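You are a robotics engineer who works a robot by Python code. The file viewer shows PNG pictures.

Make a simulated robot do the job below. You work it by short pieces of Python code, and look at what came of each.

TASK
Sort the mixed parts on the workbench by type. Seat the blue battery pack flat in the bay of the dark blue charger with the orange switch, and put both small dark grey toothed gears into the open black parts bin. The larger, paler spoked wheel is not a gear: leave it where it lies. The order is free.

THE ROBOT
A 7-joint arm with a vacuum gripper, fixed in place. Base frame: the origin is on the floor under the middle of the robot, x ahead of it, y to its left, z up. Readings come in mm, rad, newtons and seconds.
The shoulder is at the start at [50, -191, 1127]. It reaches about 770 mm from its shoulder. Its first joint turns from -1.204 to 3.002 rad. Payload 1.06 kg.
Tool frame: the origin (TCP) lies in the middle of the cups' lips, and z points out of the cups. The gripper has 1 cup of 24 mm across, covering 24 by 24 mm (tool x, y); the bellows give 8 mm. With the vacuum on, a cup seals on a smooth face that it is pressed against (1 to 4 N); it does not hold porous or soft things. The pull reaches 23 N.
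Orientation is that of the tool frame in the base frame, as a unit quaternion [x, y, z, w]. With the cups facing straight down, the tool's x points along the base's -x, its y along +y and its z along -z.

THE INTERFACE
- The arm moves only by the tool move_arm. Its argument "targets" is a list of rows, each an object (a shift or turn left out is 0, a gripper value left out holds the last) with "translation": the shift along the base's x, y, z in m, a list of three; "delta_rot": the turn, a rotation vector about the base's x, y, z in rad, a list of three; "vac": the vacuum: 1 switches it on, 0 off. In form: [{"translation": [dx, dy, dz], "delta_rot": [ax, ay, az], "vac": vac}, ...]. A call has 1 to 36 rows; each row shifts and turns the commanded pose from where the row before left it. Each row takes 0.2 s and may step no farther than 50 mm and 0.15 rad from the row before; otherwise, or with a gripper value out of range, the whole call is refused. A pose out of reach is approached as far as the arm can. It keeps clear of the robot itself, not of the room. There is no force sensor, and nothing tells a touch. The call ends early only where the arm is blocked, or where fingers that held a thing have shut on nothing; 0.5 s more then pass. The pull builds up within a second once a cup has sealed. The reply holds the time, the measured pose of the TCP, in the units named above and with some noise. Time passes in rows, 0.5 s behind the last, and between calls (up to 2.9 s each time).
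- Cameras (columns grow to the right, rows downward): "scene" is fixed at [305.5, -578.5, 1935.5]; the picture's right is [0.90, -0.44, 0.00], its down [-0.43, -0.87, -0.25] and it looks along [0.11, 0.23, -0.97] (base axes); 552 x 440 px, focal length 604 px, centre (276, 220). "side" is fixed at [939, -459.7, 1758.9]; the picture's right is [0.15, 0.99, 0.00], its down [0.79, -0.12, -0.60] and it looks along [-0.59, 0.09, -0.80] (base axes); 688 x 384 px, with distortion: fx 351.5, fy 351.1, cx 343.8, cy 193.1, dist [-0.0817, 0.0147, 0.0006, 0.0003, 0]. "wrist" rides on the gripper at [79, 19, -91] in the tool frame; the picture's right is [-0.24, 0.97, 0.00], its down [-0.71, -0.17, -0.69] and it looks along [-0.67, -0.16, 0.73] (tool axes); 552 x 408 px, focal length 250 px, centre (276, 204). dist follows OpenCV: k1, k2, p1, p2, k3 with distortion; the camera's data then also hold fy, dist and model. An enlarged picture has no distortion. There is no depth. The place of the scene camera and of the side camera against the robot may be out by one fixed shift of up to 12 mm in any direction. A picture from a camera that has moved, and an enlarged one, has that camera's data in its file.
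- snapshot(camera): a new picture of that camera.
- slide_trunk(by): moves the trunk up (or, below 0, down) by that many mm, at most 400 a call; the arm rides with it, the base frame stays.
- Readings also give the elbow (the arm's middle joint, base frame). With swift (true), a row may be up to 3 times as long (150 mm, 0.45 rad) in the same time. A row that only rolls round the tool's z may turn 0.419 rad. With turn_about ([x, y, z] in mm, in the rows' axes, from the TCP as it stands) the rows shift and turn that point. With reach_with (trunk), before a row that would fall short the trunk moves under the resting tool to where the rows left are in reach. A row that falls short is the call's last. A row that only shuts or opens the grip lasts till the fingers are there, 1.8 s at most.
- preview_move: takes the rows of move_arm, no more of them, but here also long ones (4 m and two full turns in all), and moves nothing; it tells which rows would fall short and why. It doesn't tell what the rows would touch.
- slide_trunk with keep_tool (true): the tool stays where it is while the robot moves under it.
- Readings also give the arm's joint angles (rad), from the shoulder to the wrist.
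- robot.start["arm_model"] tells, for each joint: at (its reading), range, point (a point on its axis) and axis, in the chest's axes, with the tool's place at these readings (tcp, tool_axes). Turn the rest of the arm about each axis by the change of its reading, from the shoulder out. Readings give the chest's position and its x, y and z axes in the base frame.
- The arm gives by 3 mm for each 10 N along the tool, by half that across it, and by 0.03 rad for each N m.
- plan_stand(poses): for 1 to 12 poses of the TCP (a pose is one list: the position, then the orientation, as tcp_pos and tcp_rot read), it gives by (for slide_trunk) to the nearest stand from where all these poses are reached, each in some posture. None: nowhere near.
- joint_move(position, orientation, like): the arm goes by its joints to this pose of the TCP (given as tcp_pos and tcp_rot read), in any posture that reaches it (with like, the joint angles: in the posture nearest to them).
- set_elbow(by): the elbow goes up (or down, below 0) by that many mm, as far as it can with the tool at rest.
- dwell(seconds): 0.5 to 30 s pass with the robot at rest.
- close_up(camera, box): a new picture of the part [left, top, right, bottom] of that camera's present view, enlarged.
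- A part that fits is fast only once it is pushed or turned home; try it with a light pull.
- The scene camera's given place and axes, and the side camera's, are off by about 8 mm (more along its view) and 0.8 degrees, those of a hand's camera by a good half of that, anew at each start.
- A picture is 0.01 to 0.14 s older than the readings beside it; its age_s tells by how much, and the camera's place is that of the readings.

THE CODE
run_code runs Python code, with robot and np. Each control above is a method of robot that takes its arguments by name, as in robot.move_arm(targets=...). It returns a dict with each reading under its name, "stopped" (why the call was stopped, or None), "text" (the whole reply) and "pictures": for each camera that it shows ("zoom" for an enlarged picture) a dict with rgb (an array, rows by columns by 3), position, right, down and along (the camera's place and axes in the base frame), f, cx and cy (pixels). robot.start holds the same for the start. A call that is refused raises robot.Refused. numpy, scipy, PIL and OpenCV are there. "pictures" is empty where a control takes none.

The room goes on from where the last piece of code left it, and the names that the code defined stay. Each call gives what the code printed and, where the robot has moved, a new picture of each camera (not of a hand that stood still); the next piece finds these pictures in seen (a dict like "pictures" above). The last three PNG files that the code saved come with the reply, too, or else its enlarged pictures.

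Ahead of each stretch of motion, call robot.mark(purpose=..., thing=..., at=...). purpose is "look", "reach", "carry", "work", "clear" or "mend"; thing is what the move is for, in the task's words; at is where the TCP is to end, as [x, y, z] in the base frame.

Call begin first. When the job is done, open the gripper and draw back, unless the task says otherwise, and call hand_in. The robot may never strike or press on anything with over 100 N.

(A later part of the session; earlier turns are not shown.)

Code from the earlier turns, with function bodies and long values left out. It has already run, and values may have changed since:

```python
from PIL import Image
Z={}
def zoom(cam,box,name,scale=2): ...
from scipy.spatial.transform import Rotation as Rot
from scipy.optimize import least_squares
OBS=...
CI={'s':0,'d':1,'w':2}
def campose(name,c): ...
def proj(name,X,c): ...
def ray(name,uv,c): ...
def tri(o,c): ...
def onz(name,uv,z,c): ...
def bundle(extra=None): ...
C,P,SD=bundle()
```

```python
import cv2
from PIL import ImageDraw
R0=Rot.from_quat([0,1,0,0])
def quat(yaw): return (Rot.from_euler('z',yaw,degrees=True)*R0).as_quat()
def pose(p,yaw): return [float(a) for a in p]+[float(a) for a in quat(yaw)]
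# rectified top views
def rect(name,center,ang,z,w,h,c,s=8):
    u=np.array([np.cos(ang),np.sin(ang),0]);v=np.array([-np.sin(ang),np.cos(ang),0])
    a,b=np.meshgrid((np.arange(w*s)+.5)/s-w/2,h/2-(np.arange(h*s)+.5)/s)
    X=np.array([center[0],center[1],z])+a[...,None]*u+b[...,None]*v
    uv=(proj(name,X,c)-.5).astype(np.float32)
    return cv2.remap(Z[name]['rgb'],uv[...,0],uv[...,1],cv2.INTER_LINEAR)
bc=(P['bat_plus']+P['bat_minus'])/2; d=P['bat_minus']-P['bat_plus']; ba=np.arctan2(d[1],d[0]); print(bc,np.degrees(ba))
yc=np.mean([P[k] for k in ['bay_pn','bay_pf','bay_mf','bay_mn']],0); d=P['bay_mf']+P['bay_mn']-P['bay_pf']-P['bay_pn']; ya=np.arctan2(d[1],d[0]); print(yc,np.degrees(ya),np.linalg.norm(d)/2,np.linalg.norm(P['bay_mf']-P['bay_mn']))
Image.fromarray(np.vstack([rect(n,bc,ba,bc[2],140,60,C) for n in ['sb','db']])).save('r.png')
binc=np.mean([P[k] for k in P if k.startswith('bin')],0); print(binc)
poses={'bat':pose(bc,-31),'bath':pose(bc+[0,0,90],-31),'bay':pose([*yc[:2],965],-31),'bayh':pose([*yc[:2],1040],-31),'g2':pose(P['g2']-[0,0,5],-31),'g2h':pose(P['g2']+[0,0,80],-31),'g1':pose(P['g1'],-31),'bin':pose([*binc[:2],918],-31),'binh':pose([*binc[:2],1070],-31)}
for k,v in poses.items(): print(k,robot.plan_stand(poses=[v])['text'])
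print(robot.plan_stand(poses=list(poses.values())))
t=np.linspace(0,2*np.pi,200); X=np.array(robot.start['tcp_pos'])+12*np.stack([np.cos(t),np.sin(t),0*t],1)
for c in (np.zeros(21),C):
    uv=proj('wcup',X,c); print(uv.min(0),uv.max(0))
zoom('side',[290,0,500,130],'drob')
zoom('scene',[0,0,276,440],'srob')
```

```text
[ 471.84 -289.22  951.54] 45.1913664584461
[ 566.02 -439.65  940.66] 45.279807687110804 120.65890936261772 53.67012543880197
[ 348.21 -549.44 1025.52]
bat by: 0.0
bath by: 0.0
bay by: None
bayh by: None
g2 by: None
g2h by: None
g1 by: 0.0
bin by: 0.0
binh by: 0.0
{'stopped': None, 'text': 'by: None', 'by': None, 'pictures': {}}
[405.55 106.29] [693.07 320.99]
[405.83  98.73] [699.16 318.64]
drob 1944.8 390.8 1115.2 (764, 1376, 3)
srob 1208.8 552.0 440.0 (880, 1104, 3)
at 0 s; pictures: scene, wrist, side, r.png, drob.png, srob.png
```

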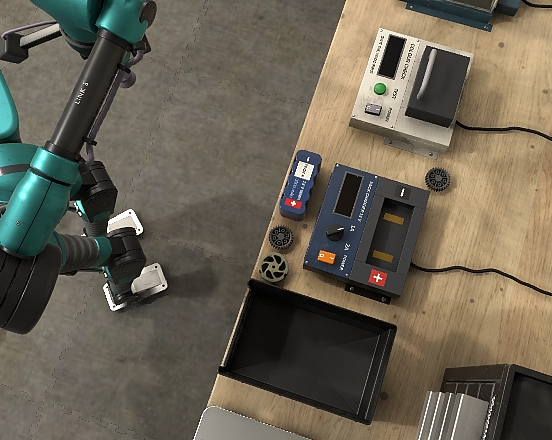

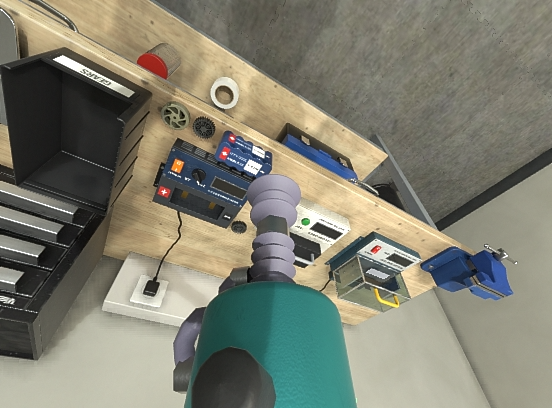

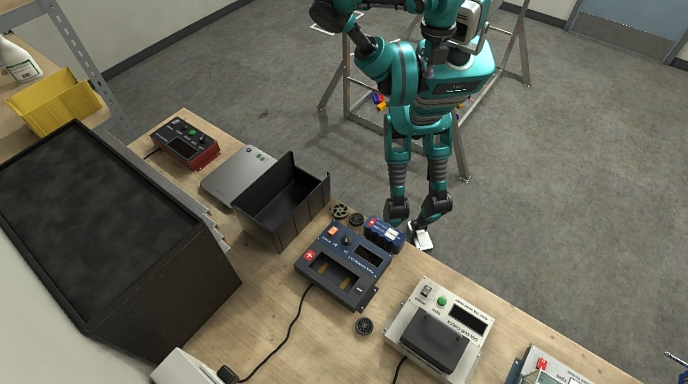

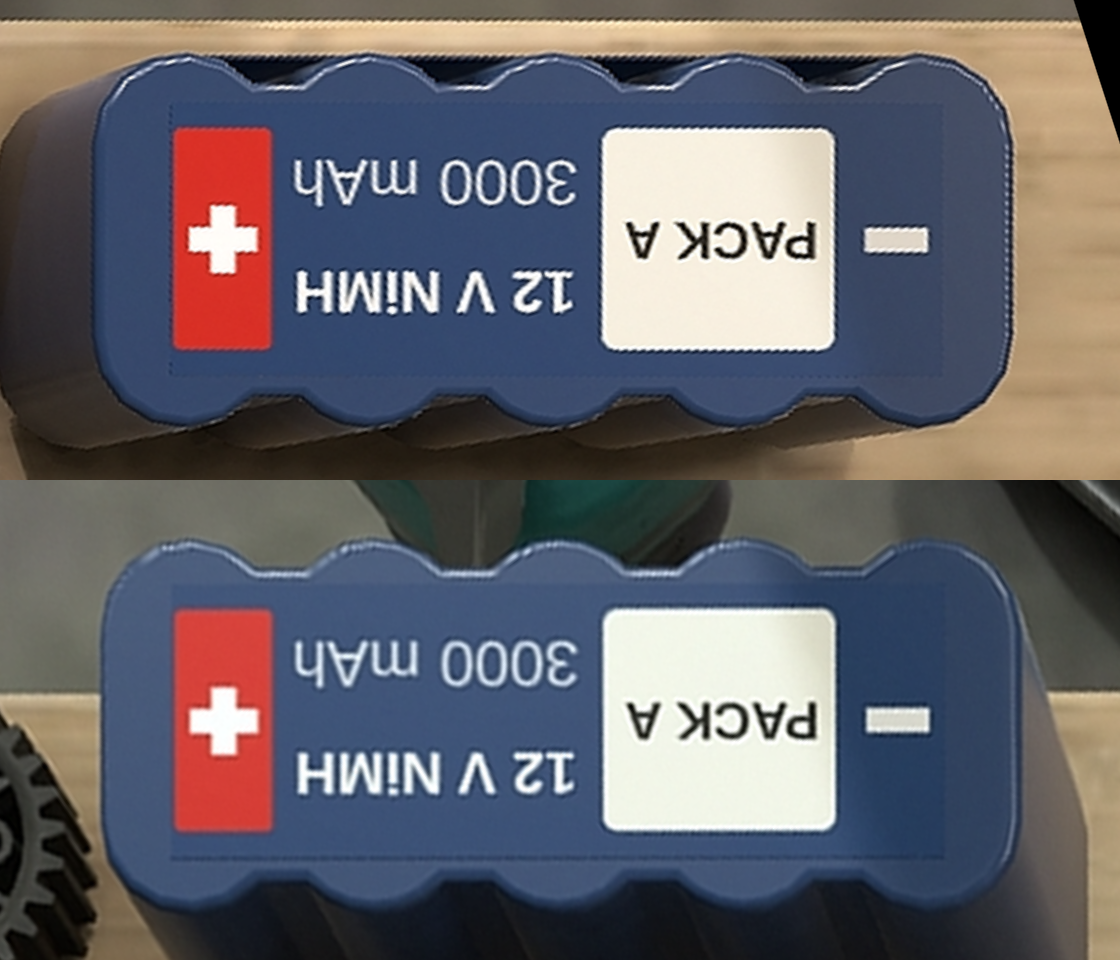

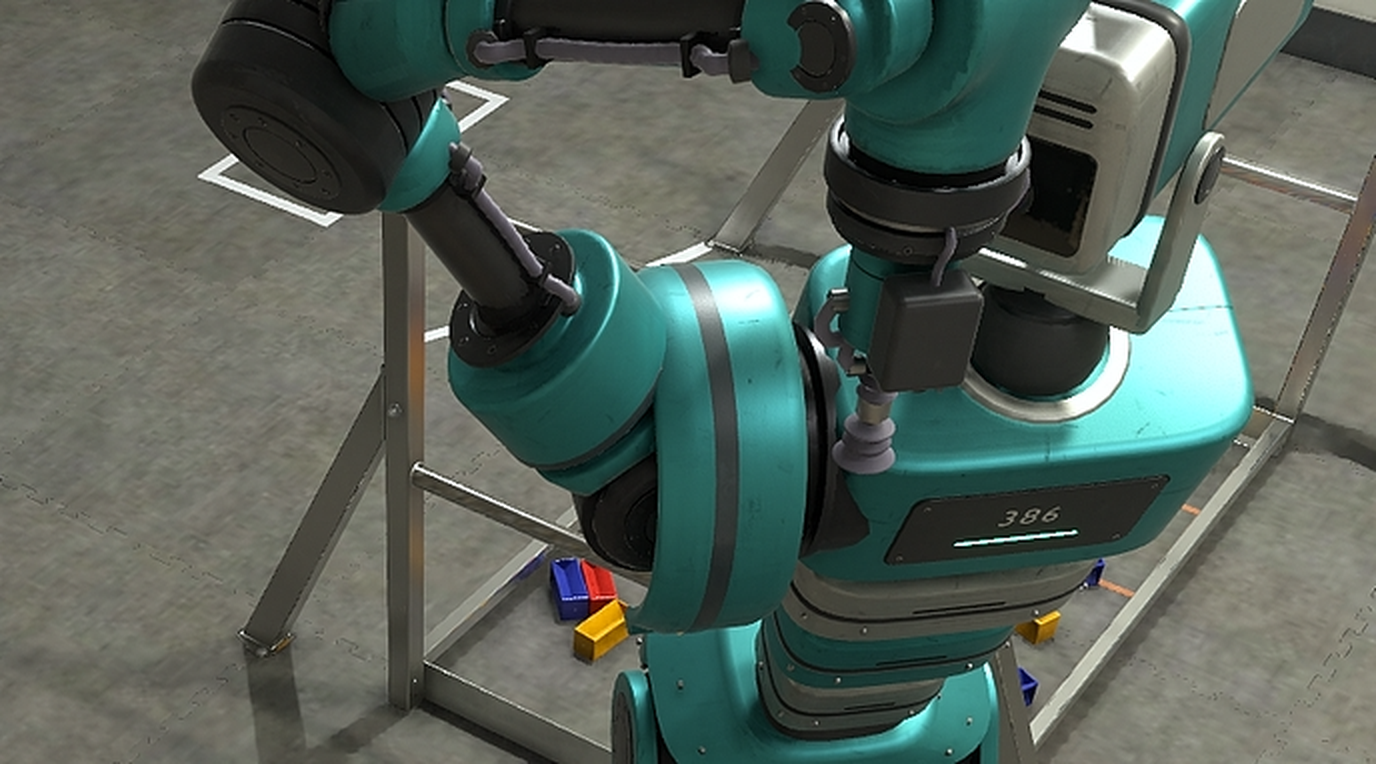

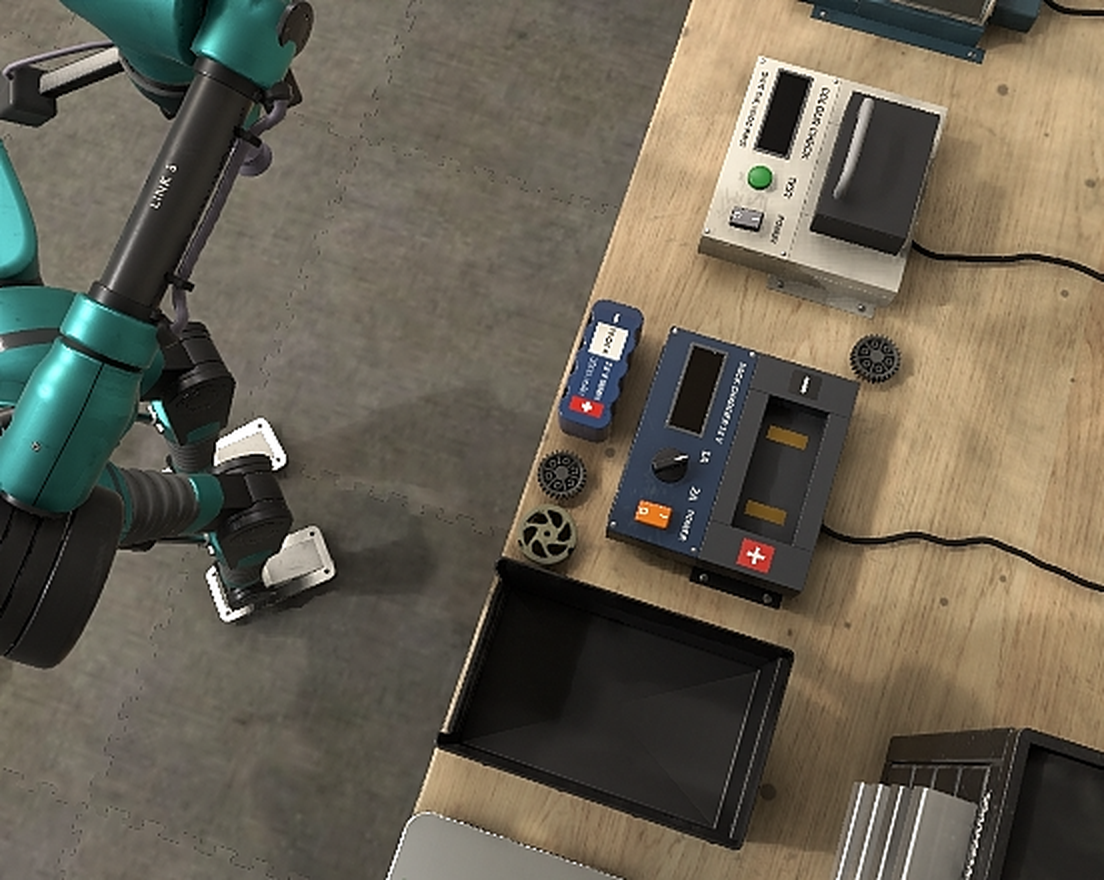

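```python
tcp0=np.array(robot.start['tcp_pos'])
def prev(p,rv=(0,0,0),**kw):
    r=robot.preview_move(targets=[{'translation':list((np.array(p)-tcp0)/1000),'delta_rot':list(rv)}],**kw)
    return r
for k in ['bat','bay','bayh','g2','g2h']:
    for yaw in (0,-31):
        r=prev(poses[k][:3],(0,0,np.radians(yaw))); print(k,yaw,r['text'])
print(r)
am=robot.start['arm_model']; pts=np.array(am['point'])
print(np.linalg.norm(pts[3]-pts[1]),np.linalg.norm(pts[5]-pts[3]),np.linalg.norm(np.array(am['tcp'])-pts[5]))
```

```text
bat 0 every row is in reach
bat -31 every row is in reach
bay 0 would fall short: row 1 (row 1: joint 7 at its end (1 is at the shoulder); short by 132.0 mm and 0.0 rad; another posture of the arm reaches the last pose; with reach_with the robot looks for a place from which the rows are in reach)
bay -31 every row is in reach
bayh 0 would fall short: row 1 (row 1: joint 7 at its end (1 is at the shoulder); short by 132.0 mm and 0.0 rad; another posture of the arm reaches the last pose; with reach_with the robot looks for a place from which the rows are in reach)
bayh -31 every row is in reach
g2 0 would fall short: row 1 (row 1: joint 7 at its end (1 is at the shoulder); short by 211.0 mm and 0.0 rad; no clear posture reaches the last pose from here; with reach_with the robot looks for a place from which the rows are in reach)
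g2 -31 would fall short: row 1 (row 1: joint 2 at its end (1 is at the shoulder); short by 154.0 mm and 0.14 rad; no clear posture reaches the last pose from here; with reach_with the robot looks for a place from which the rows are in reach)
g2h 0 would fall short: row 1 (row 1: joint 7 at its end (1 is at the shoulder); short by 209.0 mm and 0.0 rad; no clear posture reaches the last pose from here; with reach_with the robot looks for a place from which the rows are in reach)
g2h -31 would fall short: row 1 (row 1: joint 2 at its end (1 is at the shoulder); short by 158.0 mm and 0.14 rad; no clear posture reaches the last pose from here; with reach_with the robot looks for a place from which the rows are in reach)
{'stopped': None, 'text': 'would fall short: row 1 (row 1: joint 2 at its end (1 is at the shoulder); short by 158.0 mm and 0.14 rad; no clear posture reaches the last pose from here; with reach_with the robot looks for a place from which the rows are in reach)', 'would fall short': 'row 1 (row 1: joint 2 at its end (1 is at the shoulder); short by 158.0 mm and 0.14 rad; no clear posture reaches the last pose from here; with reach_with the robot looks for a place from which the rows are in reach)', 'pictures': {}}
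302.9703285802093 282.71614739876463 182.94616694536126
at 0 s; pictures: scene, wrist, side
```

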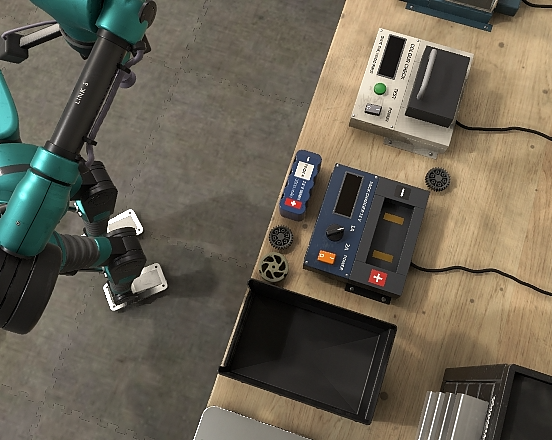

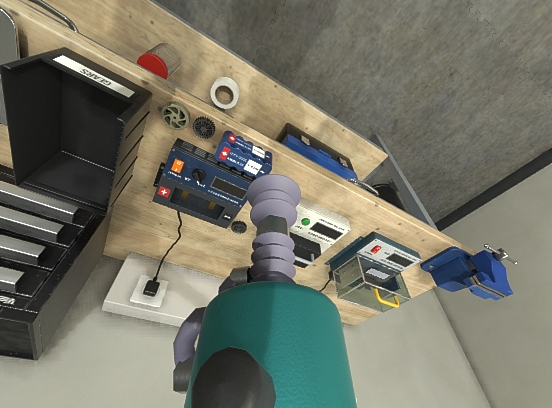

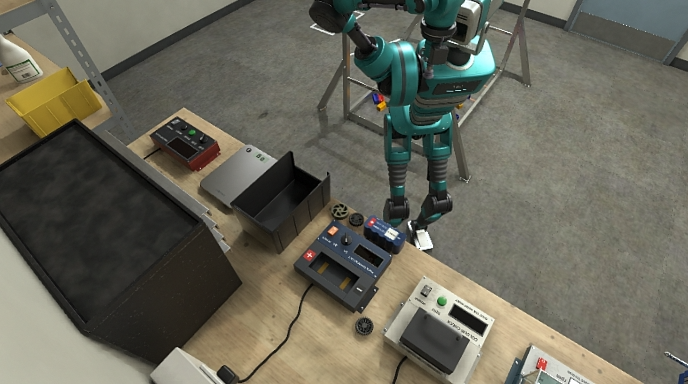

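```python
import time
sh=np.array([50,-191,1127.]); u=P['g2']-sh; u[2]=0; D=np.linalg.norm(u); u/=D; print(D,u)
ax=np.cross(u,[0,0,1.])  # rotating -z about ax leans the tip outward
def lean_pose(p,lean,yaw=-31):
    R=Rot.from_rotvec(ax*np.radians(lean))*Rot.from_euler('z',yaw,degrees=True)*R0
    return [float(a) for a in p]+[float(a) for a in R.as_quat()],R
print(lean_pose(P['g2'],20)[1].apply([0,0,1]))
t0=time.time()
for dist in (540,560,570,580,590,600,620,650):
    out=[]
    for z in (914,800,700,600):
        p=sh+u*dist; p[2]=z
        out.append(robot.plan_stand(poses=[lean_pose(p,0)[0]])['by'])
    print(dist,out,time.time()-t0)
for lean in (10,15,20,25,30,35,40,45,50):
    print(lean,robot.plan_stand(poses=[lean_pose(P['g2'],lean)[0]])['by'])
```

```text
678.0167174828964 [ 0.96 -0.29  0.  ]
[ 0.33 -0.1  -0.94]
540 [-100.0, -200.0, -300.0, -300.0] 0.4590888023376465
560 [-100.0, -200.0, -300.0, -400.0] 0.9140260219573975
570 [-100.0, -200.0, -300.0, -400.0] 1.3788833618164062
580 [-100.0, -300.0, -300.0, -400.0] 1.8479373455047607
590 [None, -300.0, -300.0, -400.0] 2.3282535076141357
600 [None, -300.0, -300.0, -400.0] 2.81654691696167
620 [None, None, -400.0, -400.0] 3.2755544185638428
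650 [None, None, None, -400.0] 3.741600513458252
10 None
15 None
20 None
25 None
30 None
35 -100.0
40 -100.0
45 -100.0
50 -200.0
at 0 s; pictures: scene, wrist, side
```

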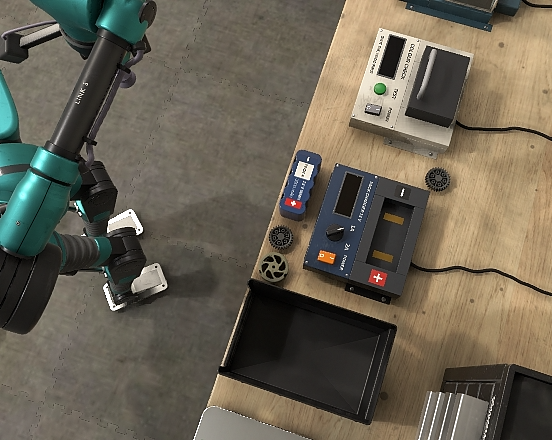

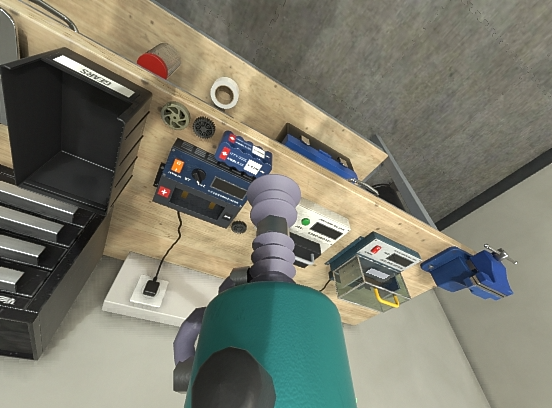

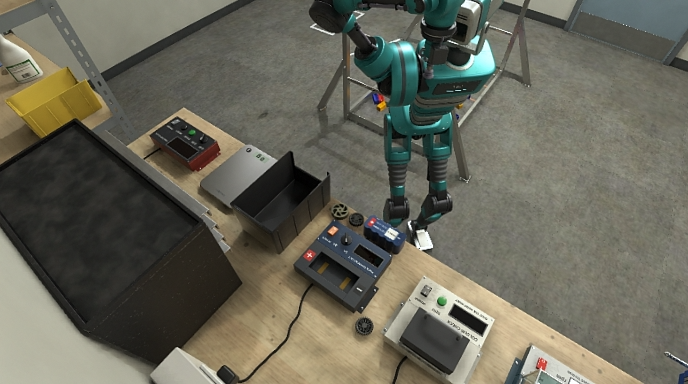

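```python
def rows_long(wps,p0,Rs):
    rows=[]
    for p,R in wps:
        rows.append({'translation':list((np.array(p)-p0)/1000),'delta_rot':list((R*Rs.inv()).as_rotvec())}); p0=np.array(p);Rs=R
    return rows
Ry=lambda y: Rot.from_euler('z',y,degrees=True)*R0
for lean in (10,15,18,20,22,24,26,28,30,33,36):
    R=lean_pose(P['g2'],lean)[1]
    r=robot.preview_move(targets=rows_long([(bc+[0,0,60],Ry(-31)),(P['g2']-u*90+[0,0,80],R),(P['g2'],R)],tcp0,R0)); print(lean,r['text'])
for dist in (570,580,590,600,610,620,630,640,650):
    p=sh+u*dist; p[2]=914
    r=robot.preview_move(targets=rows_long([(bc+[0,0,60],Ry(-31)),(p,Ry(-31))],tcp0,R0)); print(dist,r['text'])
```

```text
10 would fall short: row 3 (row 3: joint 2 at its end (1 is at the shoulder); short by 105.0 mm and 0.0 rad; no clear posture reaches the last pose from here; with reach_with the robot looks for a place from which the rows are in reach)
15 would fall short: row 3 (row 3: joint 1, 2 at its end (1 is at the shoulder); short by 79.0 mm and 0.0 rad; no clear posture reaches the last pose from here; with reach_with the robot looks for a place from which the rows are in reach)
18 would fall short: row 3 (row 3: joint 2 at its end (1 is at the shoulder); short by 69.0 mm and 0.0 rad; no clear posture reaches the last pose from here; it does with the tool turned by [-0.262, -0.454, -0.035] rad about the base axes; with reach_with the robot looks for a place from which the rows are in reach)
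20 would fall short: row 3 (row 3: joint 1, 2 at its end (1 is at the shoulder); short by 59.0 mm and 0.0 rad; the last pose is in reach with the trunk moved by -150.0 mm; with reach_with the robot looks for a place from which the rows are in reach)
22 would fall short: row 3 (row 3: joint 2 at its end (1 is at the shoulder); short by 55.0 mm and 0.0 rad; the last pose is in reach with the trunk moved by -50.0 mm; with reach_with the robot looks for a place from which the rows are in reach)
24 would fall short: row 3 (row 3: joint 2 at its end (1 is at the shoulder); short by 47.0 mm and 0.0 rad; the last pose is in reach with the trunk moved by -50.0 mm; with reach_with the robot looks for a place from which the rows are in reach)
26 would fall short: row 3 (row 3: joint 1, 2 at its end (1 is at the shoulder); short by 36.0 mm and 0.0 rad; the last pose is in reach with the trunk moved by -50.0 mm; with reach_with the robot looks for a place from which the rows are in reach)
28 would fall short: row 3 (row 3: joint 1, 2 at its end (1 is at the shoulder); short by 29.0 mm and 0.0 rad; another posture of the arm reaches the last pose; with reach_with the robot looks for a place from which the rows are in reach)
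30 would fall short: row 3 (row 3: joint 1, 2 at its end (1 is at the shoulder); short by 24.0 mm and 0.0 rad; another posture of the arm reaches the last pose; with reach_with the robot looks for a place from which the rows are in reach)
33 would fall short: row 3 (row 3: joint 1, 2 at its end (1 is at the shoulder); short by 14.0 mm and 0.0 rad; another posture of the arm reaches the last pose; with reach_with the robot looks for a place from which the rows are in reach)
36 would fall short: row 3 (row 3: joint 1, 2 at its end (1 is at the shoulder); short by 5.0 mm and 0.0 rad; another posture of the arm reaches the last pose; with reach_with the robot looks for a place from which the rows are in reach)
570 every row is in reach
580 would fall short: row 2 (row 2: joint 1, 2 at its end (1 is at the shoulder); short by 12.0 mm and 0.0 rad; another posture of the arm reaches the last pose; with reach_with the robot looks for a place from which the rows are in reach)
590 would fall short: row 2 (row 2: joint 2 at its end (1 is at the shoulder); short by 28.0 mm and 0.0 rad; another posture of the arm reaches the last pose; with reach_with the robot looks for a place from which the rows are in reach)
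600 would fall short: row 2 (row 2: joint 1, 2 at its end (1 is at the shoulder); short by 35.0 mm and 0.0 rad; the last pose is in reach with the trunk moved by -50.0 mm; with reach_with the robot looks for a place from which the rows are in reach)
610 would fall short: row 2 (row 2: joint 2 at its end (1 is at the shoulder); short by 49.0 mm and 0.0 rad; the last pose is in reach with the trunk moved by -50.0 mm; with reach_with the robot looks for a place from which the rows are in reach)
620 would fall short: row 2 (row 2: joint 2 at its end (1 is at the shoulder); short by 60.0 mm and 0.0 rad; no clear posture reaches the last pose from here; it does with the tool turned by [0.122, -0.506, 0.0] rad about the base axes; with reach_with the robot looks for a place from which the rows are in reach)
630 would fall short: row 2 (row 2: joint 2 at its end (1 is at the shoulder); short by 73.0 mm and 0.0 rad; no clear posture reaches the last pose from here; it does with the tool turned by [-0.262, -0.454, 0.0] rad about the base axes; with reach_with the robot looks for a place from which the rows are in reach)
640 would fall short: row 2 (row 2: joint 1, 2 at its end (1 is at the shoulder); short by 80.0 mm and 0.0 rad; no clear posture reaches the last pose from here; with reach_with the robot looks for a place from which the rows are in reach)
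650 would fall short: row 2 (row 2: joint 2 at its end (1 is at the shoulder); short by 92.0 mm and 0.0 rad; no clear posture reaches the last pose from here; with reach_with the robot looks for a place from which the rows are in reach)
at 0 s; pictures: scene, wrist, side
```

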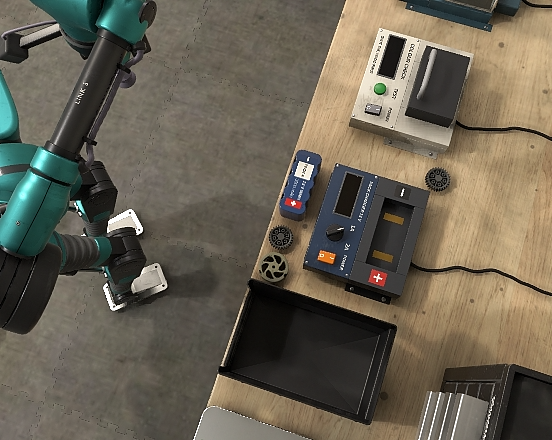

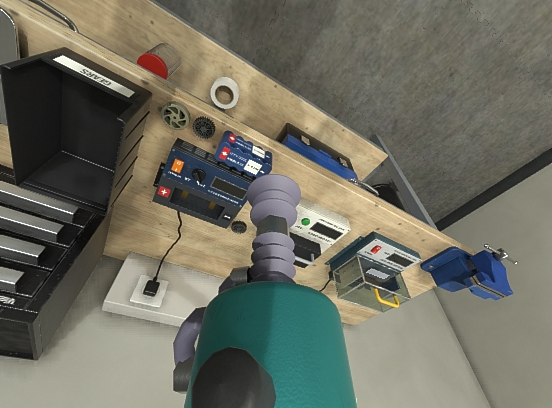

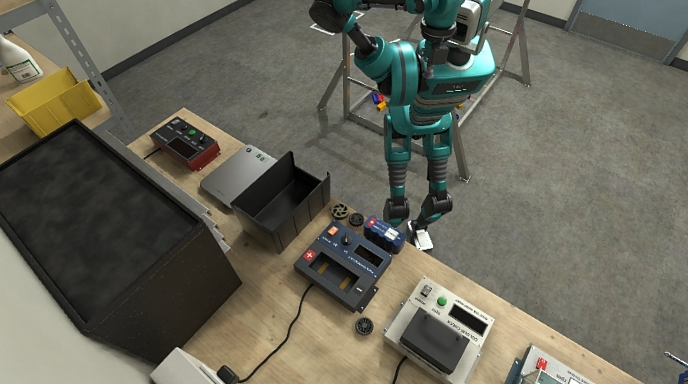

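```python
import re
def need(p,R):
    t=robot.preview_move(targets=rows_long([(p,R)],tcp0,R0))['text']
    if 'every row' in t or 'another posture' in t: return 0
    m=re.search(r'trunk moved by (-?[\d.]+)',t)
    return float(m.group(1)) if m else None
t0=time.time()
for z in (1000,900,800,700):
    out=[]
    for dist in range(540,670,10):
        p=sh+u*dist;p[2]=z
        n=need(p,Ry(-31)); out.append((dist,n))
        if n is None: break
    print(z,out,time.time()-t0)
```

```text
1000 [(540, 0), (550, 0), (560, 0), (570, 0), (580, 0), (590, 0), (600, -50.0), (610, None)] 2.832934856414795
900 [(540, 0), (550, 0), (560, 0), (570, 0), (580, 0), (590, 0), (600, -50.0), (610, -50.0), (620, None)] 5.9839630126953125
800 [(540, 0), (550, 0), (560, 0), (570, 0), (580, -150.0), (590, -50.0), (600, -50.0), (610, -100.0), (620, -150.0), (630, -200.0), (640, None)] 11.215749740600586
700 [(540, 0), (550, -100.0), (560, -150.0), (570, -150.0), (580, -200.0), (590, -100.0), (600, -100.0), (610, -150.0), (620, -200.0), (630, -200.0), (640, -250.0), (650, -300.0), (660, -350.0)] 17.075242042541504
at 0 s; pictures: scene, wrist, side
```

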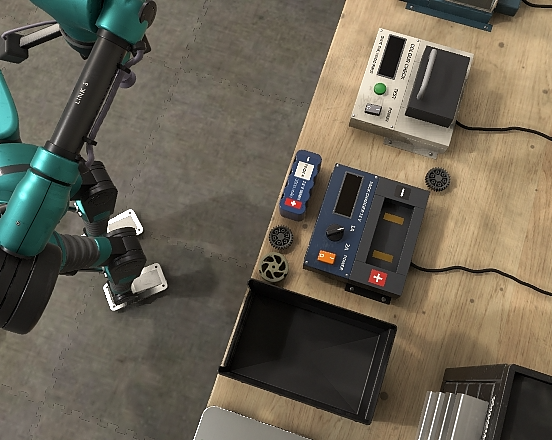

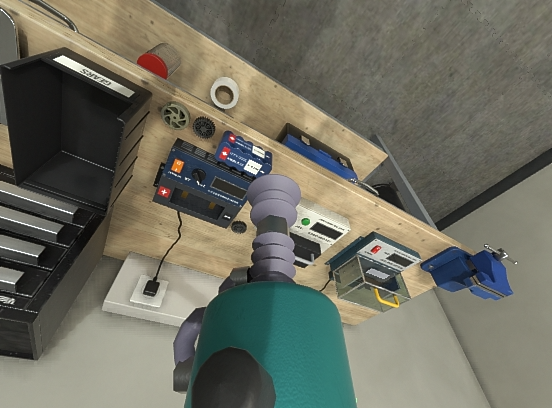

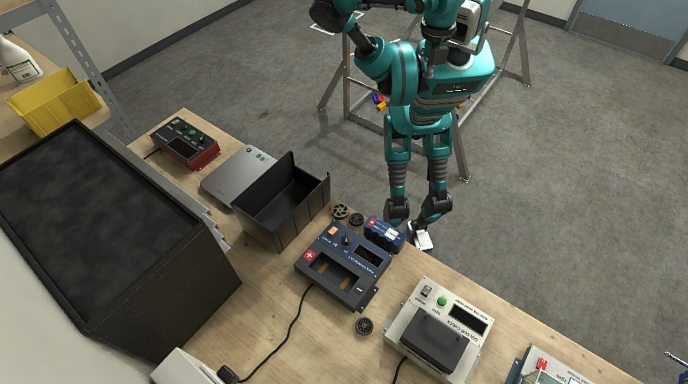

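```python
AT=np.array(am['at']);RG=np.array(am['range']);PT=np.array(am['point']);AX=np.array(am['axis']);AX/=np.linalg.norm(AX,axis=1)[:,None]
TA=np.array(am['tool_axes']).T
def fk(q,ch):
    R=np.eye(3);t=np.zeros(3);js=[]
    for i in range(7):
        js.append(R@PT[i]+t)
        Ri=Rot.from_rotvec(AX[i]*(q[i]-AT[i])).as_matrix()
        t=t+R@(PT[i]-Ri@PT[i]);R=R@Ri
    cp,cR=ch
    return cp+cR@(R@np.array(am['tcp'])+t),cR@R@TA,cp+np.array(js)@cR.T
def chest(r): return np.array(r['chest position']),np.array(r['chest axes']).T
ch0=chest(robot.start)
print(fk(AT,ch0))
ch1=(np.array([58,-.5,1054.]),Rot.from_euler('y',32,degrees=True).as_matrix())
def ik(p,R,ch,q0,swivel=None):
    p=np.array(p);Rm=R.as_matrix()
    S=fk(AT,ch)[2][1];W=p-Rm[:,2]*182.95;n=(W-S)/np.linalg.norm(W-S)
    up=np.array([0,0,1.])-n*n[2];up/=np.linalg.norm(up);out=np.cross(n,up)
    def f(q):
        a,b,js=fk(q,ch)
        r=[a-p,200*Rot.from_matrix(b@Rm.T).as_rotvec(),0.01*(q-q0)]
        if swivel is not None:
            e=js[3]-S; r.append([50*(np.arctan2(e@out,e@up)-np.radians(swivel))])
        return np.concatenate(r)
    s=least_squares(f,q0,max_nfev=60)
    return s.x,np.linalg.norm(s.fun[:3]),fk(s.x,ch)[2][3]
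qA=AT.copy();qA[0]+=np.pi-1;qA[1]=np.pi-qA[1];qA[2]-=np.pi
for k in ['bath','bat','bay','g1','bin','binh']:
    for sw in (30,55,80):
        for nm,q0 in (('B',AT),('A',qA)):
            q,e,el=ik(poses[k][:3],Ry(-31),ch1,q0,sw)
            print(k,sw,nm,q,round(e,1),el.round(),'ok' if ((q>RG[:,0])&(q<RG[:,1])).all() else 'LIM')
zoom('scene',[330,95,480,215],'sg')
zoom('side',[335,255,455,365],'dg')
```

```text
(array([ 286.95, -177.6 , 1285.67]), array([[-1.,  0.,  0.],
       [ 0.,  1.,  0.],
       [-0.,  0., -1.]]), array([[  49.86, -124.9 , 1126.61],
       [  49.86, -191.9 , 1126.61],
       [  58.25, -248.5 , 1196.67],
       [ 100.49, -365.6 , 1369.62],
       [ 174.11, -332.4 , 1416.84],
       [ 286.99, -177.6 , 1468.61],
       [ 286.94, -177.6 , 1413.61]]))
bath 30 B [ 0.2   2.71 -0.04  1.52 -0.41  1.24 -2.66] 0.0 [ 197. -320. 1289.] LIM
bath 30 A [ 3.34  0.43 -3.18  1.52 -0.41  1.24 -2.66] 0.0 [ 197. -320. 1289.] LIM
bath 55 B [ 0.08  2.42  0.39  1.44 -0.81  1.45 -2.4 ] 0.0 [ 207. -383. 1238.] ok
bath 55 A [ 3.22  0.72 -2.75  1.44 -0.81  1.45 -2.4 ] 0.0 [ 207. -383. 1238.] LIM
bath 80 B [-0.25  2.21  1.02  1.4  -1.17  1.73 -2.23] 0.0 [ 230. -420. 1170.] ok
bath 80 A [ 2.89  0.93 -2.13  1.4  -1.17  1.73 -2.23] 0.0 [ 230. -420. 1170.] ok
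bat 30 B [ 0.07  2.66 -0.05  1.65 -0.49  0.99 -2.6 ] 0.0 [ 225. -334. 1265.] LIM
bat 30 A [ 3.21  0.49 -3.19  1.65 -0.49  0.99 -2.6 ] 0.0 [ 225. -334. 1265.] LIM
bat 55 B [-0.06  2.35  0.39  1.57 -0.93  1.25 -2.32] 0.0 [ 223. -400. 1206.] ok
bat 55 A [ 3.08  0.8  -2.75  1.57 -0.93  1.25 -2.32] 0.0 [ 223. -400. 1206.] LIM
bat 80 B [-0.45  2.12  1.07  1.54 -1.29  1.57 -2.16] 0.0 [ 233. -436. 1127.] ok
bat 80 A [ 2.69  1.02 -2.07  1.54 -1.29  1.57 -2.16] 0.0 [ 233. -436. 1127.] ok
bay 30 B [-0.37  2.59 -0.15  0.74 -0.2   1.38 -3.1 ] 0.0 [ 296. -353. 1174.] LIM
bay 30 A [ 2.77  0.55 -3.29  0.74 -0.2   1.38 -3.1 ] 0.0 [ 296. -353. 1174.] LIM
bay 55 B [-0.46  2.44  0.37  0.64 -0.68  1.5  -2.96] 0.0 [ 290. -379. 1146.] ok
bay 55 A [ 2.69  0.7  -2.77  0.64 -0.68  1.5  -2.96] 0.0 [ 290. -379. 1146.] LIM
bay 80 B [-0.65  2.34  1.09  0.56 -1.26  1.67 -2.89] 0.0 [ 292. -392. 1112.] ok
bay 80 A [ 2.49  0.81 -2.05  0.56 -1.26  1.67 -2.89] 0.0 [ 292. -392. 1112.] ok
g1 30 B [ 0.25  2.55 -0.33  1.87 -0.58  0.83 -2.73] 0.0 [ 176. -369. 1268.] ok
g1 30 A [ 3.39  0.6  -3.47  1.87 -0.58  0.83 -2.73] 0.0 [ 176. -369. 1268.] LIM
g1 55 B [ 0.26  2.19 -0.01  1.8  -1.03  1.13 -2.4 ] 0.0 [ 154. -438. 1201.] ok
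g1 55 A [ 3.4   0.95 -3.15  1.8  -1.03  1.13 -2.4 ] 0.0 [ 154. -438. 1201.] LIM
g1 80 B [-0.03  1.85  0.58  1.77 -1.35  1.5  -2.25] 0.0 [ 150. -477. 1112.] ok
g1 80 A [ 3.11  1.29 -2.56  1.77 -1.35  1.5  -2.25] 0.0 [ 150. -477. 1112.] LIM
bin 30 B [ 0.37  2.35 -0.77  1.47 -0.46  0.99 -3.33] 0.0 [ 133. -421. 1233.] LIM
bin 30 A [ 0.37  2.35 -0.77  1.47 -0.46  0.99 -3.33] 0.0 [ 133. -421. 1233.] LIM
bin 55 B [ 0.61  2.08 -0.58  1.39 -0.94  1.23 -3.06] 0.0 [  92. -463. 1179.] LIM
bin 55 A [ 3.75  1.06 -3.72  1.39 -0.94  1.23 -3.06] 0.0 [  92. -463. 1179.] LIM
bin 80 B [ 0.97  1.81 -0.52  1.35 -1.34  1.53 -2.93] 0.0 [  75. -488. 1106.] ok
bin 80 A [-2.17  1.33  2.62  1.35 -1.34  1.53 -2.93] 0.0 [  75. -488. 1106.] LIM
binh 30 B [ 0.45  2.53 -0.75  1.24 -0.36  1.39 -3.41] 0.0 [ 121. -381. 1276.] LIM
binh 30 A [ 3.59  0.61 -3.89  1.24 -0.36  1.39 -3.41] 0.0 [ 121. -381. 1276.] LIM
binh 55 B [ 0.59  2.29 -0.44  1.16 -0.77  1.57 -3.19] 0.0 [  95. -427. 1234.] LIM
binh 55 A [ 3.73  0.85 -3.58  1.16 -0.77  1.57 -3.19] 0.0 [  95. -427. 1234.] LIM
binh 80 B [ 0.64  2.03 -0.05  1.11 -1.17  1.8  -3.05] 0.0 [  92. -463. 1178.] LIM
binh 80 A [ 3.79  1.11 -3.2   1.11 -1.17  1.8  -3.05] 0.0 [  92. -463. 1178.] LIM
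sg 4432.6 -394.0 916.6 (880, 1104, 3)
dg 2345.0 336.8 -414.4 (764, 1376, 3)
at 0 s; pictures: sg.png, dg.png
```

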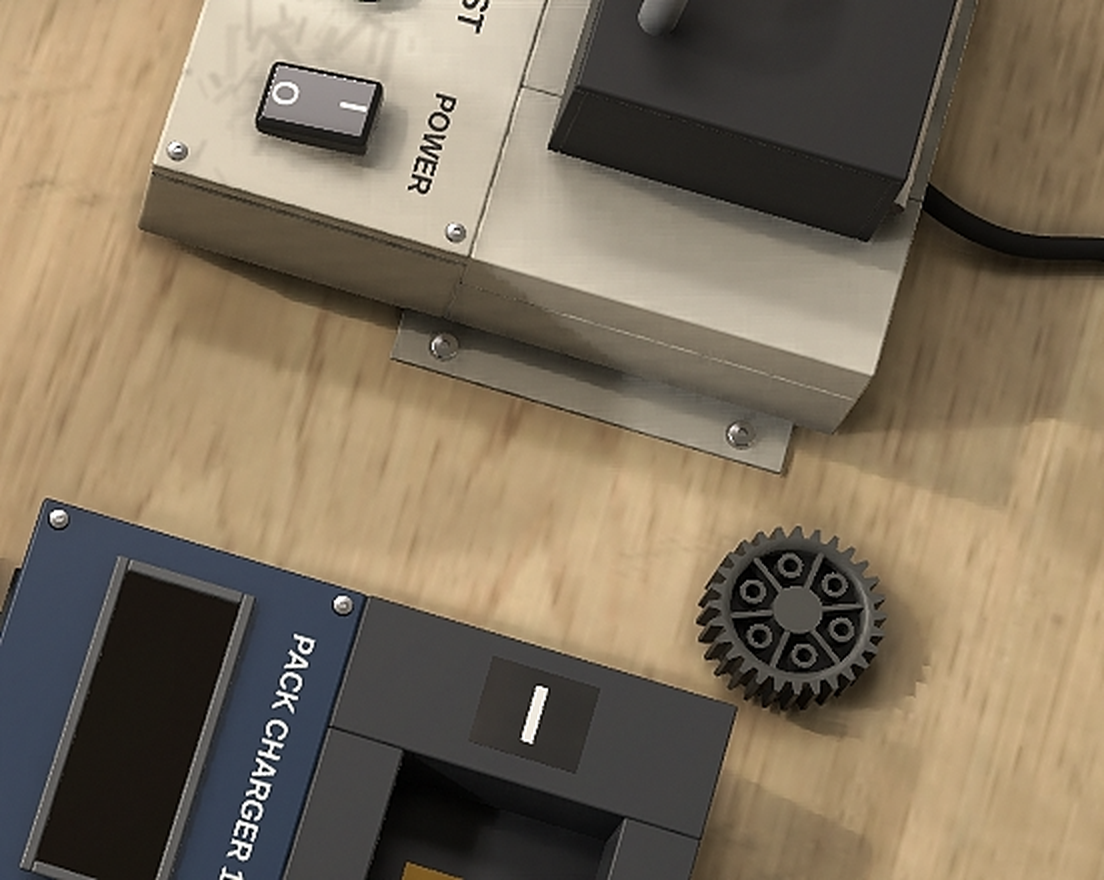

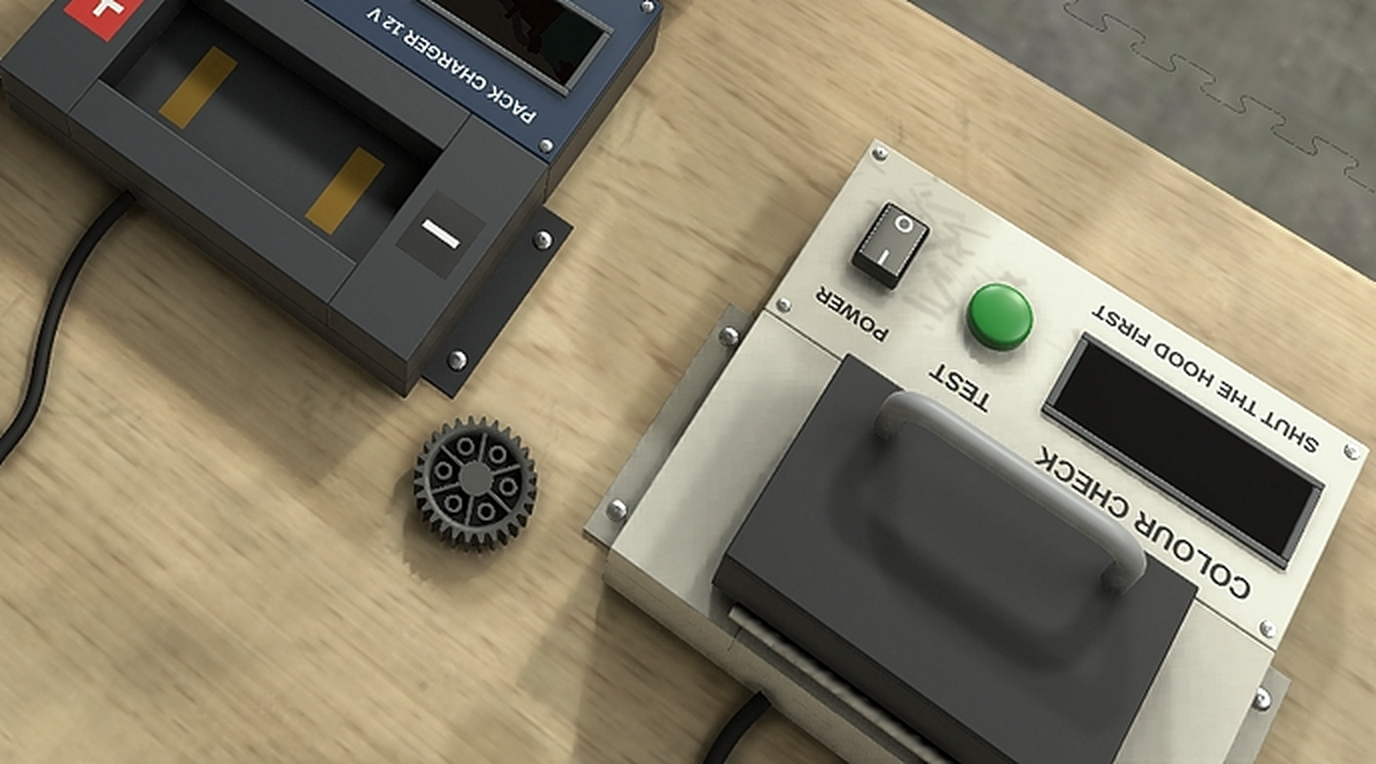

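```python
OBS['g2']=dict(sg=(797,609),dg=(476,478),wc=(818,735))
OBS['cc_s1']=dict(sg=(177,150),dg=(880,152),wcup=(980,409))
OBS['cc_s1']=dict(sg=(177,150),dg=(880,152))
OBS['cc_s2']=dict(sg=(455,232),dg=(783,304))
OBS['cc_far']=dict(sg=(874,375),dg=(610,549))
OBS['cc_fl1']=dict(sg=(781,472),dg=(583,530))
OBS['cc_fl2']=dict(sg=(391,357),dg=(730,304))
OBS['cc_sw']=dict(sg=(285,93),dg=(903,223))
OBS['hood1']=dict(sg=(577,86),dg=(848,354))
OBS['hood2']=dict(sg=(905,178),dg=(726,556))
C,P,SD=bundle()
for n in ['g2','cc_s1','cc_s2','cc_far','cc_fl1','cc_fl2','cc_sw','hood1','hood2']: print(n,P[n])
for uv in [(453,397),(573,226)]: print('chflange',onz('dg',uv,P['cc_fl1'][2],C))
print('cc base',tri(dict(sg=(834,432),dg=(603,580)),C))
a=rect('sg',P['g2'],0,P['g2'][2],60,60,C);b=rect('dg',P['g2'],0,P['g2'][2],60,60,C)
Image.fromarray(np.hstack([a,b])).save('r.png')
zoom('scene',[0,0,160,100],'sh')
zoom('side',[400,10,470,90],'dh')
```

```text
cost 59.669609108501454 109
g2 [ 699.65 -384.22  915.05]
cc_s1 [ 614.34 -219.36  943.12]
cc_s2 [ 664.17 -268.74  942.59]
cc_far [ 735.97 -346.26  941.13]
cc_fl1 [ 719.13 -349.15  902.68]
cc_fl2 [ 648.07 -278.71  902.46]
cc_sw [ 643.42 -219.84  947.85]
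hood1 [ 695.31 -259.88  977.33]
hood2 [ 752.04 -315.2   977.06]
chflange [ 667.02 -386.16  902.68]
chflange [ 610.32 -330.23  902.68]
cc base [ 736.39 -345.75  902.27]
sh 4170.6 1904.4 1518.0 (880, 1104, 3)
dh 3146.4 -150.0 1696.8 (764, 1376, 3)
at 0 s; pictures: r.png, sh.png, dh.png
```

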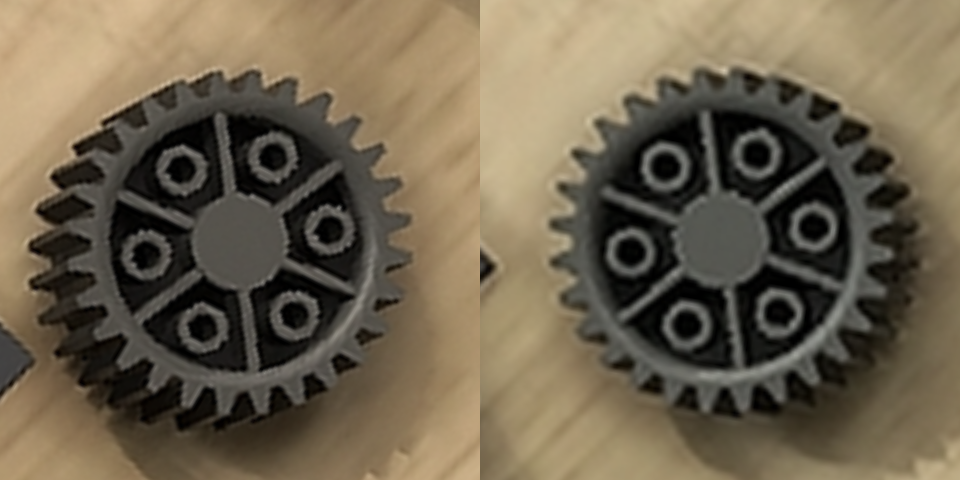

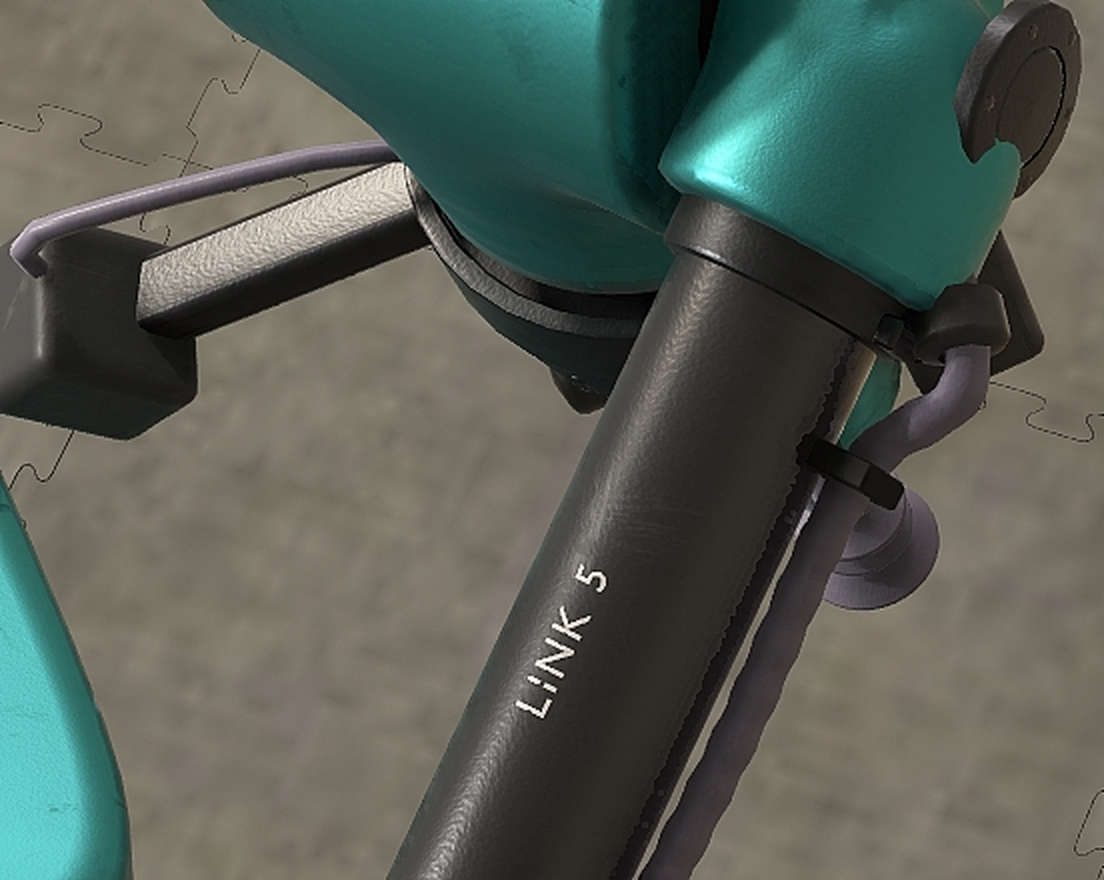

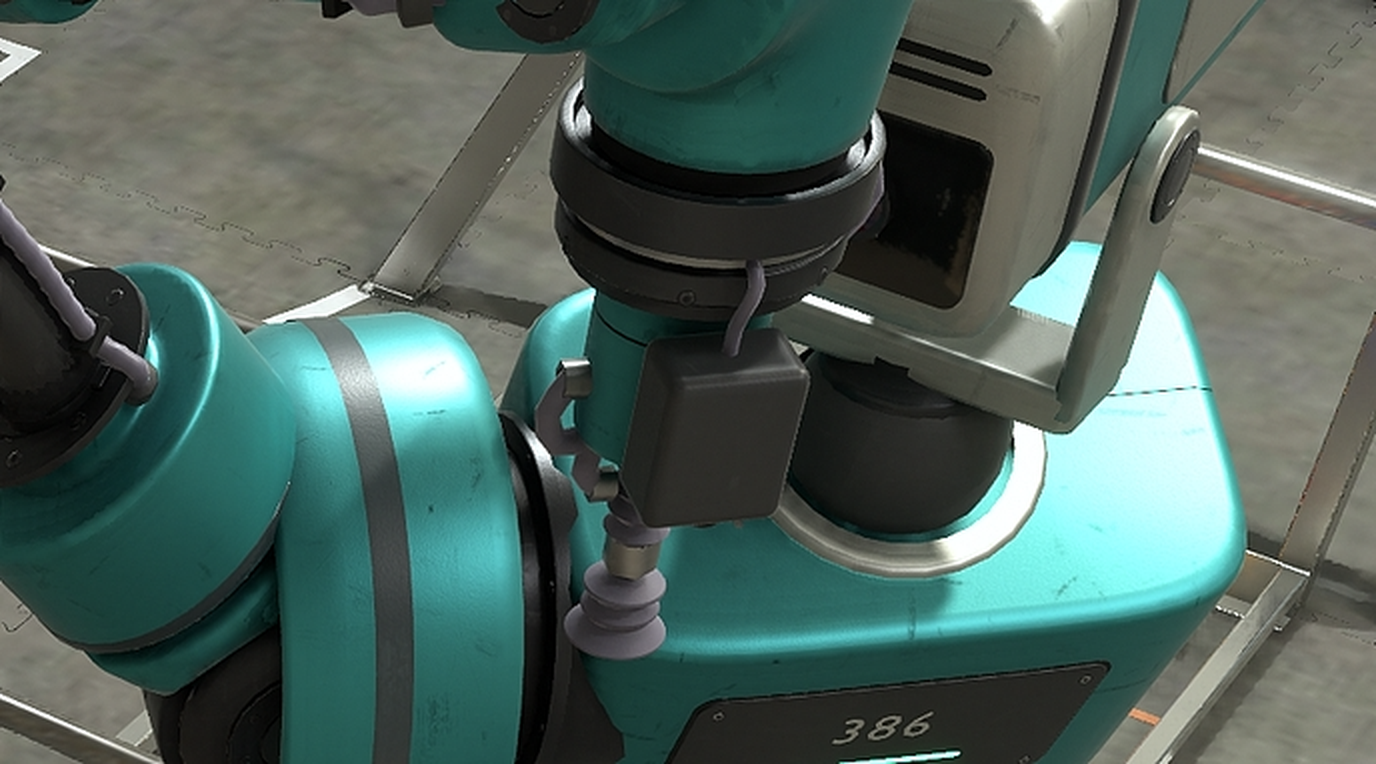

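```python
from scipy.spatial.transform import Slerp
from scipy.ndimage import gaussian_filter1d
S={'p':tcp0.copy(),'R':R0,'last':robot.start}
def show(r):
    S['last']=r; R=Rot.from_quat(r['tcp_rot'])
    print('t',r['t'],'stopped',r['stopped'],'tcp',r['tcp_pos'],'cmd',S['p'],'roterr deg',np.degrees((R*S['R'].inv()).as_rotvec()))
    print(r['text'])
def plan(wps,R1=None,vmax=40,blend=20,nmin=2,rotspan=(0,1)):
    pts=np.array([S['p']]+[np.array(w,float) for w in wps]); R1=S['R'] if R1 is None else R1
    L=np.r_[0,np.cumsum(np.linalg.norm(np.diff(pts,axis=0),axis=1))]
    s=np.linspace(0,L[-1],600); X=np.stack([np.interp(s,L,pts[:,i]) for i in range(3)],1)
    if len(wps)>1 and blend:
        E=np.vstack([2*X[0]-X[:0:-1],X,2*X[-1]-X[-2::-1]]); X=gaussian_filter1d(E,blend/(s[1]),axis=0)[599:1199]; X[0]=pts[0];X[-1]=pts[-1]
    L2=np.r_[0,np.cumsum(np.linalg.norm(np.diff(X,axis=0),axis=1))]
    rv=(R1*S['R'].inv()).as_rotvec()
    for n in range(nmin,37):
        w=np.minimum(np.minimum(np.arange(n)+.6,n-np.arange(n)-.4)/2.5,1); f=np.cumsum(w)/w.sum()
        g=np.clip((f-rotspan[0])/(rotspan[1]-rotspan[0]),0,1)
        if np.diff(np.r_[0,f]).max()*L2[-1]<=vmax and np.diff(np.r_[0,g]).max()*np.linalg.norm(rv)<=.145: break
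    return [(np.array([np.interp(a*L2[-1],L2,X[:,i]) for i in range(3)]),Rot.from_rotvec(rv*b)*S['R']) for a,b in zip(f,g)]
def torows(path): return rows_long(path,S['p'],S['R'])
def go(path,vac=None):
    rows=torows(path)
    for i,v in (vac or {}).items(): rows[i]['vac']=v
    r=robot.move_arm(targets=rows); S['p'],S['R']=np.array(path[-1][0]),path[-1][1]; show(r); return r
bc=(P['bat_plus']+P['bat_minus'])/2
YAW=-65
hov=bc+[0,0,40]
robot.mark(purpose='reach',thing='blue battery pack',at=[float(a) for a in bc])
r=robot.slide_trunk(by=-50); S['p']=np.array(r['tcp_pos']); show(r)
path=plan([hov+[-15,10,45],hov],Ry(YAW))
pv=robot.preview_move(targets=torows(path)); print(len(path),pv['text'])
if 'every row' in pv['text']: r=go(path)
```

```text
t 1.2 stopped None tcp [287.0, -176.4, 1237.6] cmd [ 287.  -176.4 1237.6] roterr deg [ 0.   -0.23 -0.11]
t: 1.2
tcp_pos: [287.0, -176.4, 1237.6]
tcp_rot: [0.001, 1.0, 0.0, 0.002]
joint angles: [0.319, 2.409, 0.876, 1.648, -0.632, 1.915, -2.421]
elbow: [125.2, -376.8, 1303.0]
trunk travel left (down, up): [-368.0, 125.0]
chest position: [47.0, -0.2, 1081.4]
chest axes: [[0.8804, 0.0, -0.4743], [0.0, 1.0, 0.0], [0.4743, 0.0, 0.8804]]
11 every row is in reach
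t 3.9 stopped None tcp [472.0, -288.9, 989.9] cmd [ 471.74 -289.11  992.03] roterr deg [ 0.04 -0.16 -0.19]
t: 3.9
tcp_pos: [472.0, -288.9, 989.9]
tcp_rot: [0.539, 0.843, 0.001, 0.001]
joint angles: [-0.155, 2.354, 0.436, 1.511, -0.925, 1.29, -1.733]
elbow: [221.0, -394.8, 1232.3]
joints allow a turn about the tool's z of: [4.887, -1.396]
trunk travel left (down, up): [-368.0, 125.0]
chest position: [46.9, -0.2, 1081.4]
chest axes: [[0.8805, 0.0, -0.4741], [0.0, 1.0, 0.0], [0.4741, 0.0, 0.8805]]
at 4 s; pictures: scene, wrist, side
```

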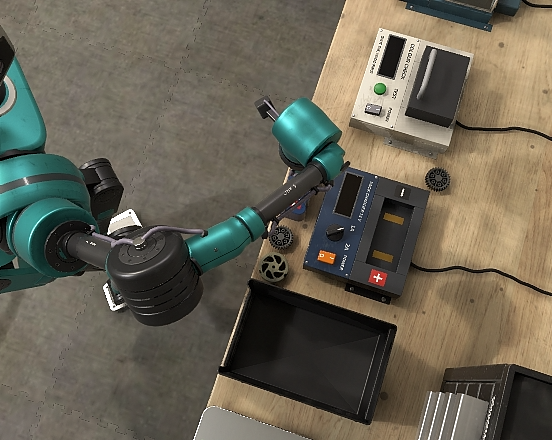

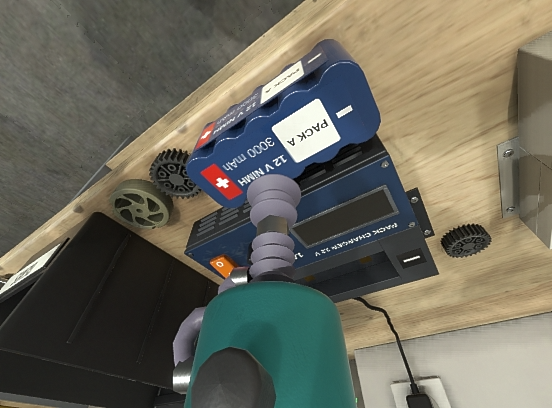

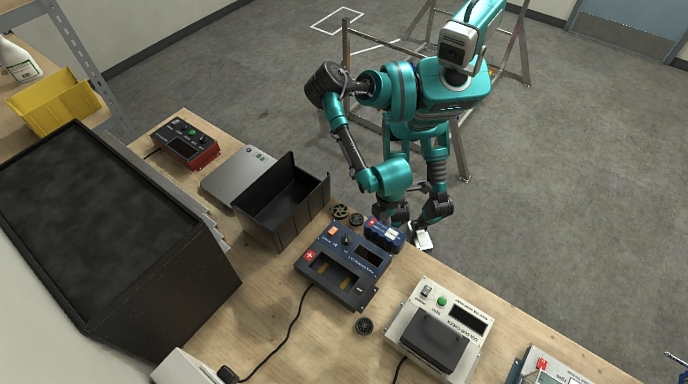

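```python
T1=np.array(r['tcp_pos'])
zoom('wrist',[110,60,370,250],'w2a')
zoom('wrist',[330,130,530,290],'w2b')
zoom('side',[355,195,420,260],'d2')
print(proj('d2',T1,C))
for n in ['bat_plus','bat_minus','wheel','g1']: print(n,proj('w2a',P[n],C))
for n in ['scC','scD','ch_minus','g2','ch_mf','bay_mf','bay_mn']: print(n,proj('w2b',P[n],C))
```

```text
w2a 1061.2 704.8 616.0 (816, 1104, 3)
w2b 1274.6 -233.4 377.4 (816, 1104, 3)
d2 4098.4 175.4 -22.0 (764, 1376, 3)
[673.88 321.62]
bat_plus [477.44 534.86]
bat_minus [994.11 235.35]
wheel [129.14 648.38]
g1 [284.53 517.28]
scC [457.84 492.51]
scD [319.81 182.91]
ch_minus [456.22 662.04]
g2 [748.31 599.76]
ch_mf [597.88 741.18]
bay_mf [396.33 751.78]
bay_mn [314.38 621.3 ]
at 4 s; pictures: w2a.png, w2b.png, d2.png
```

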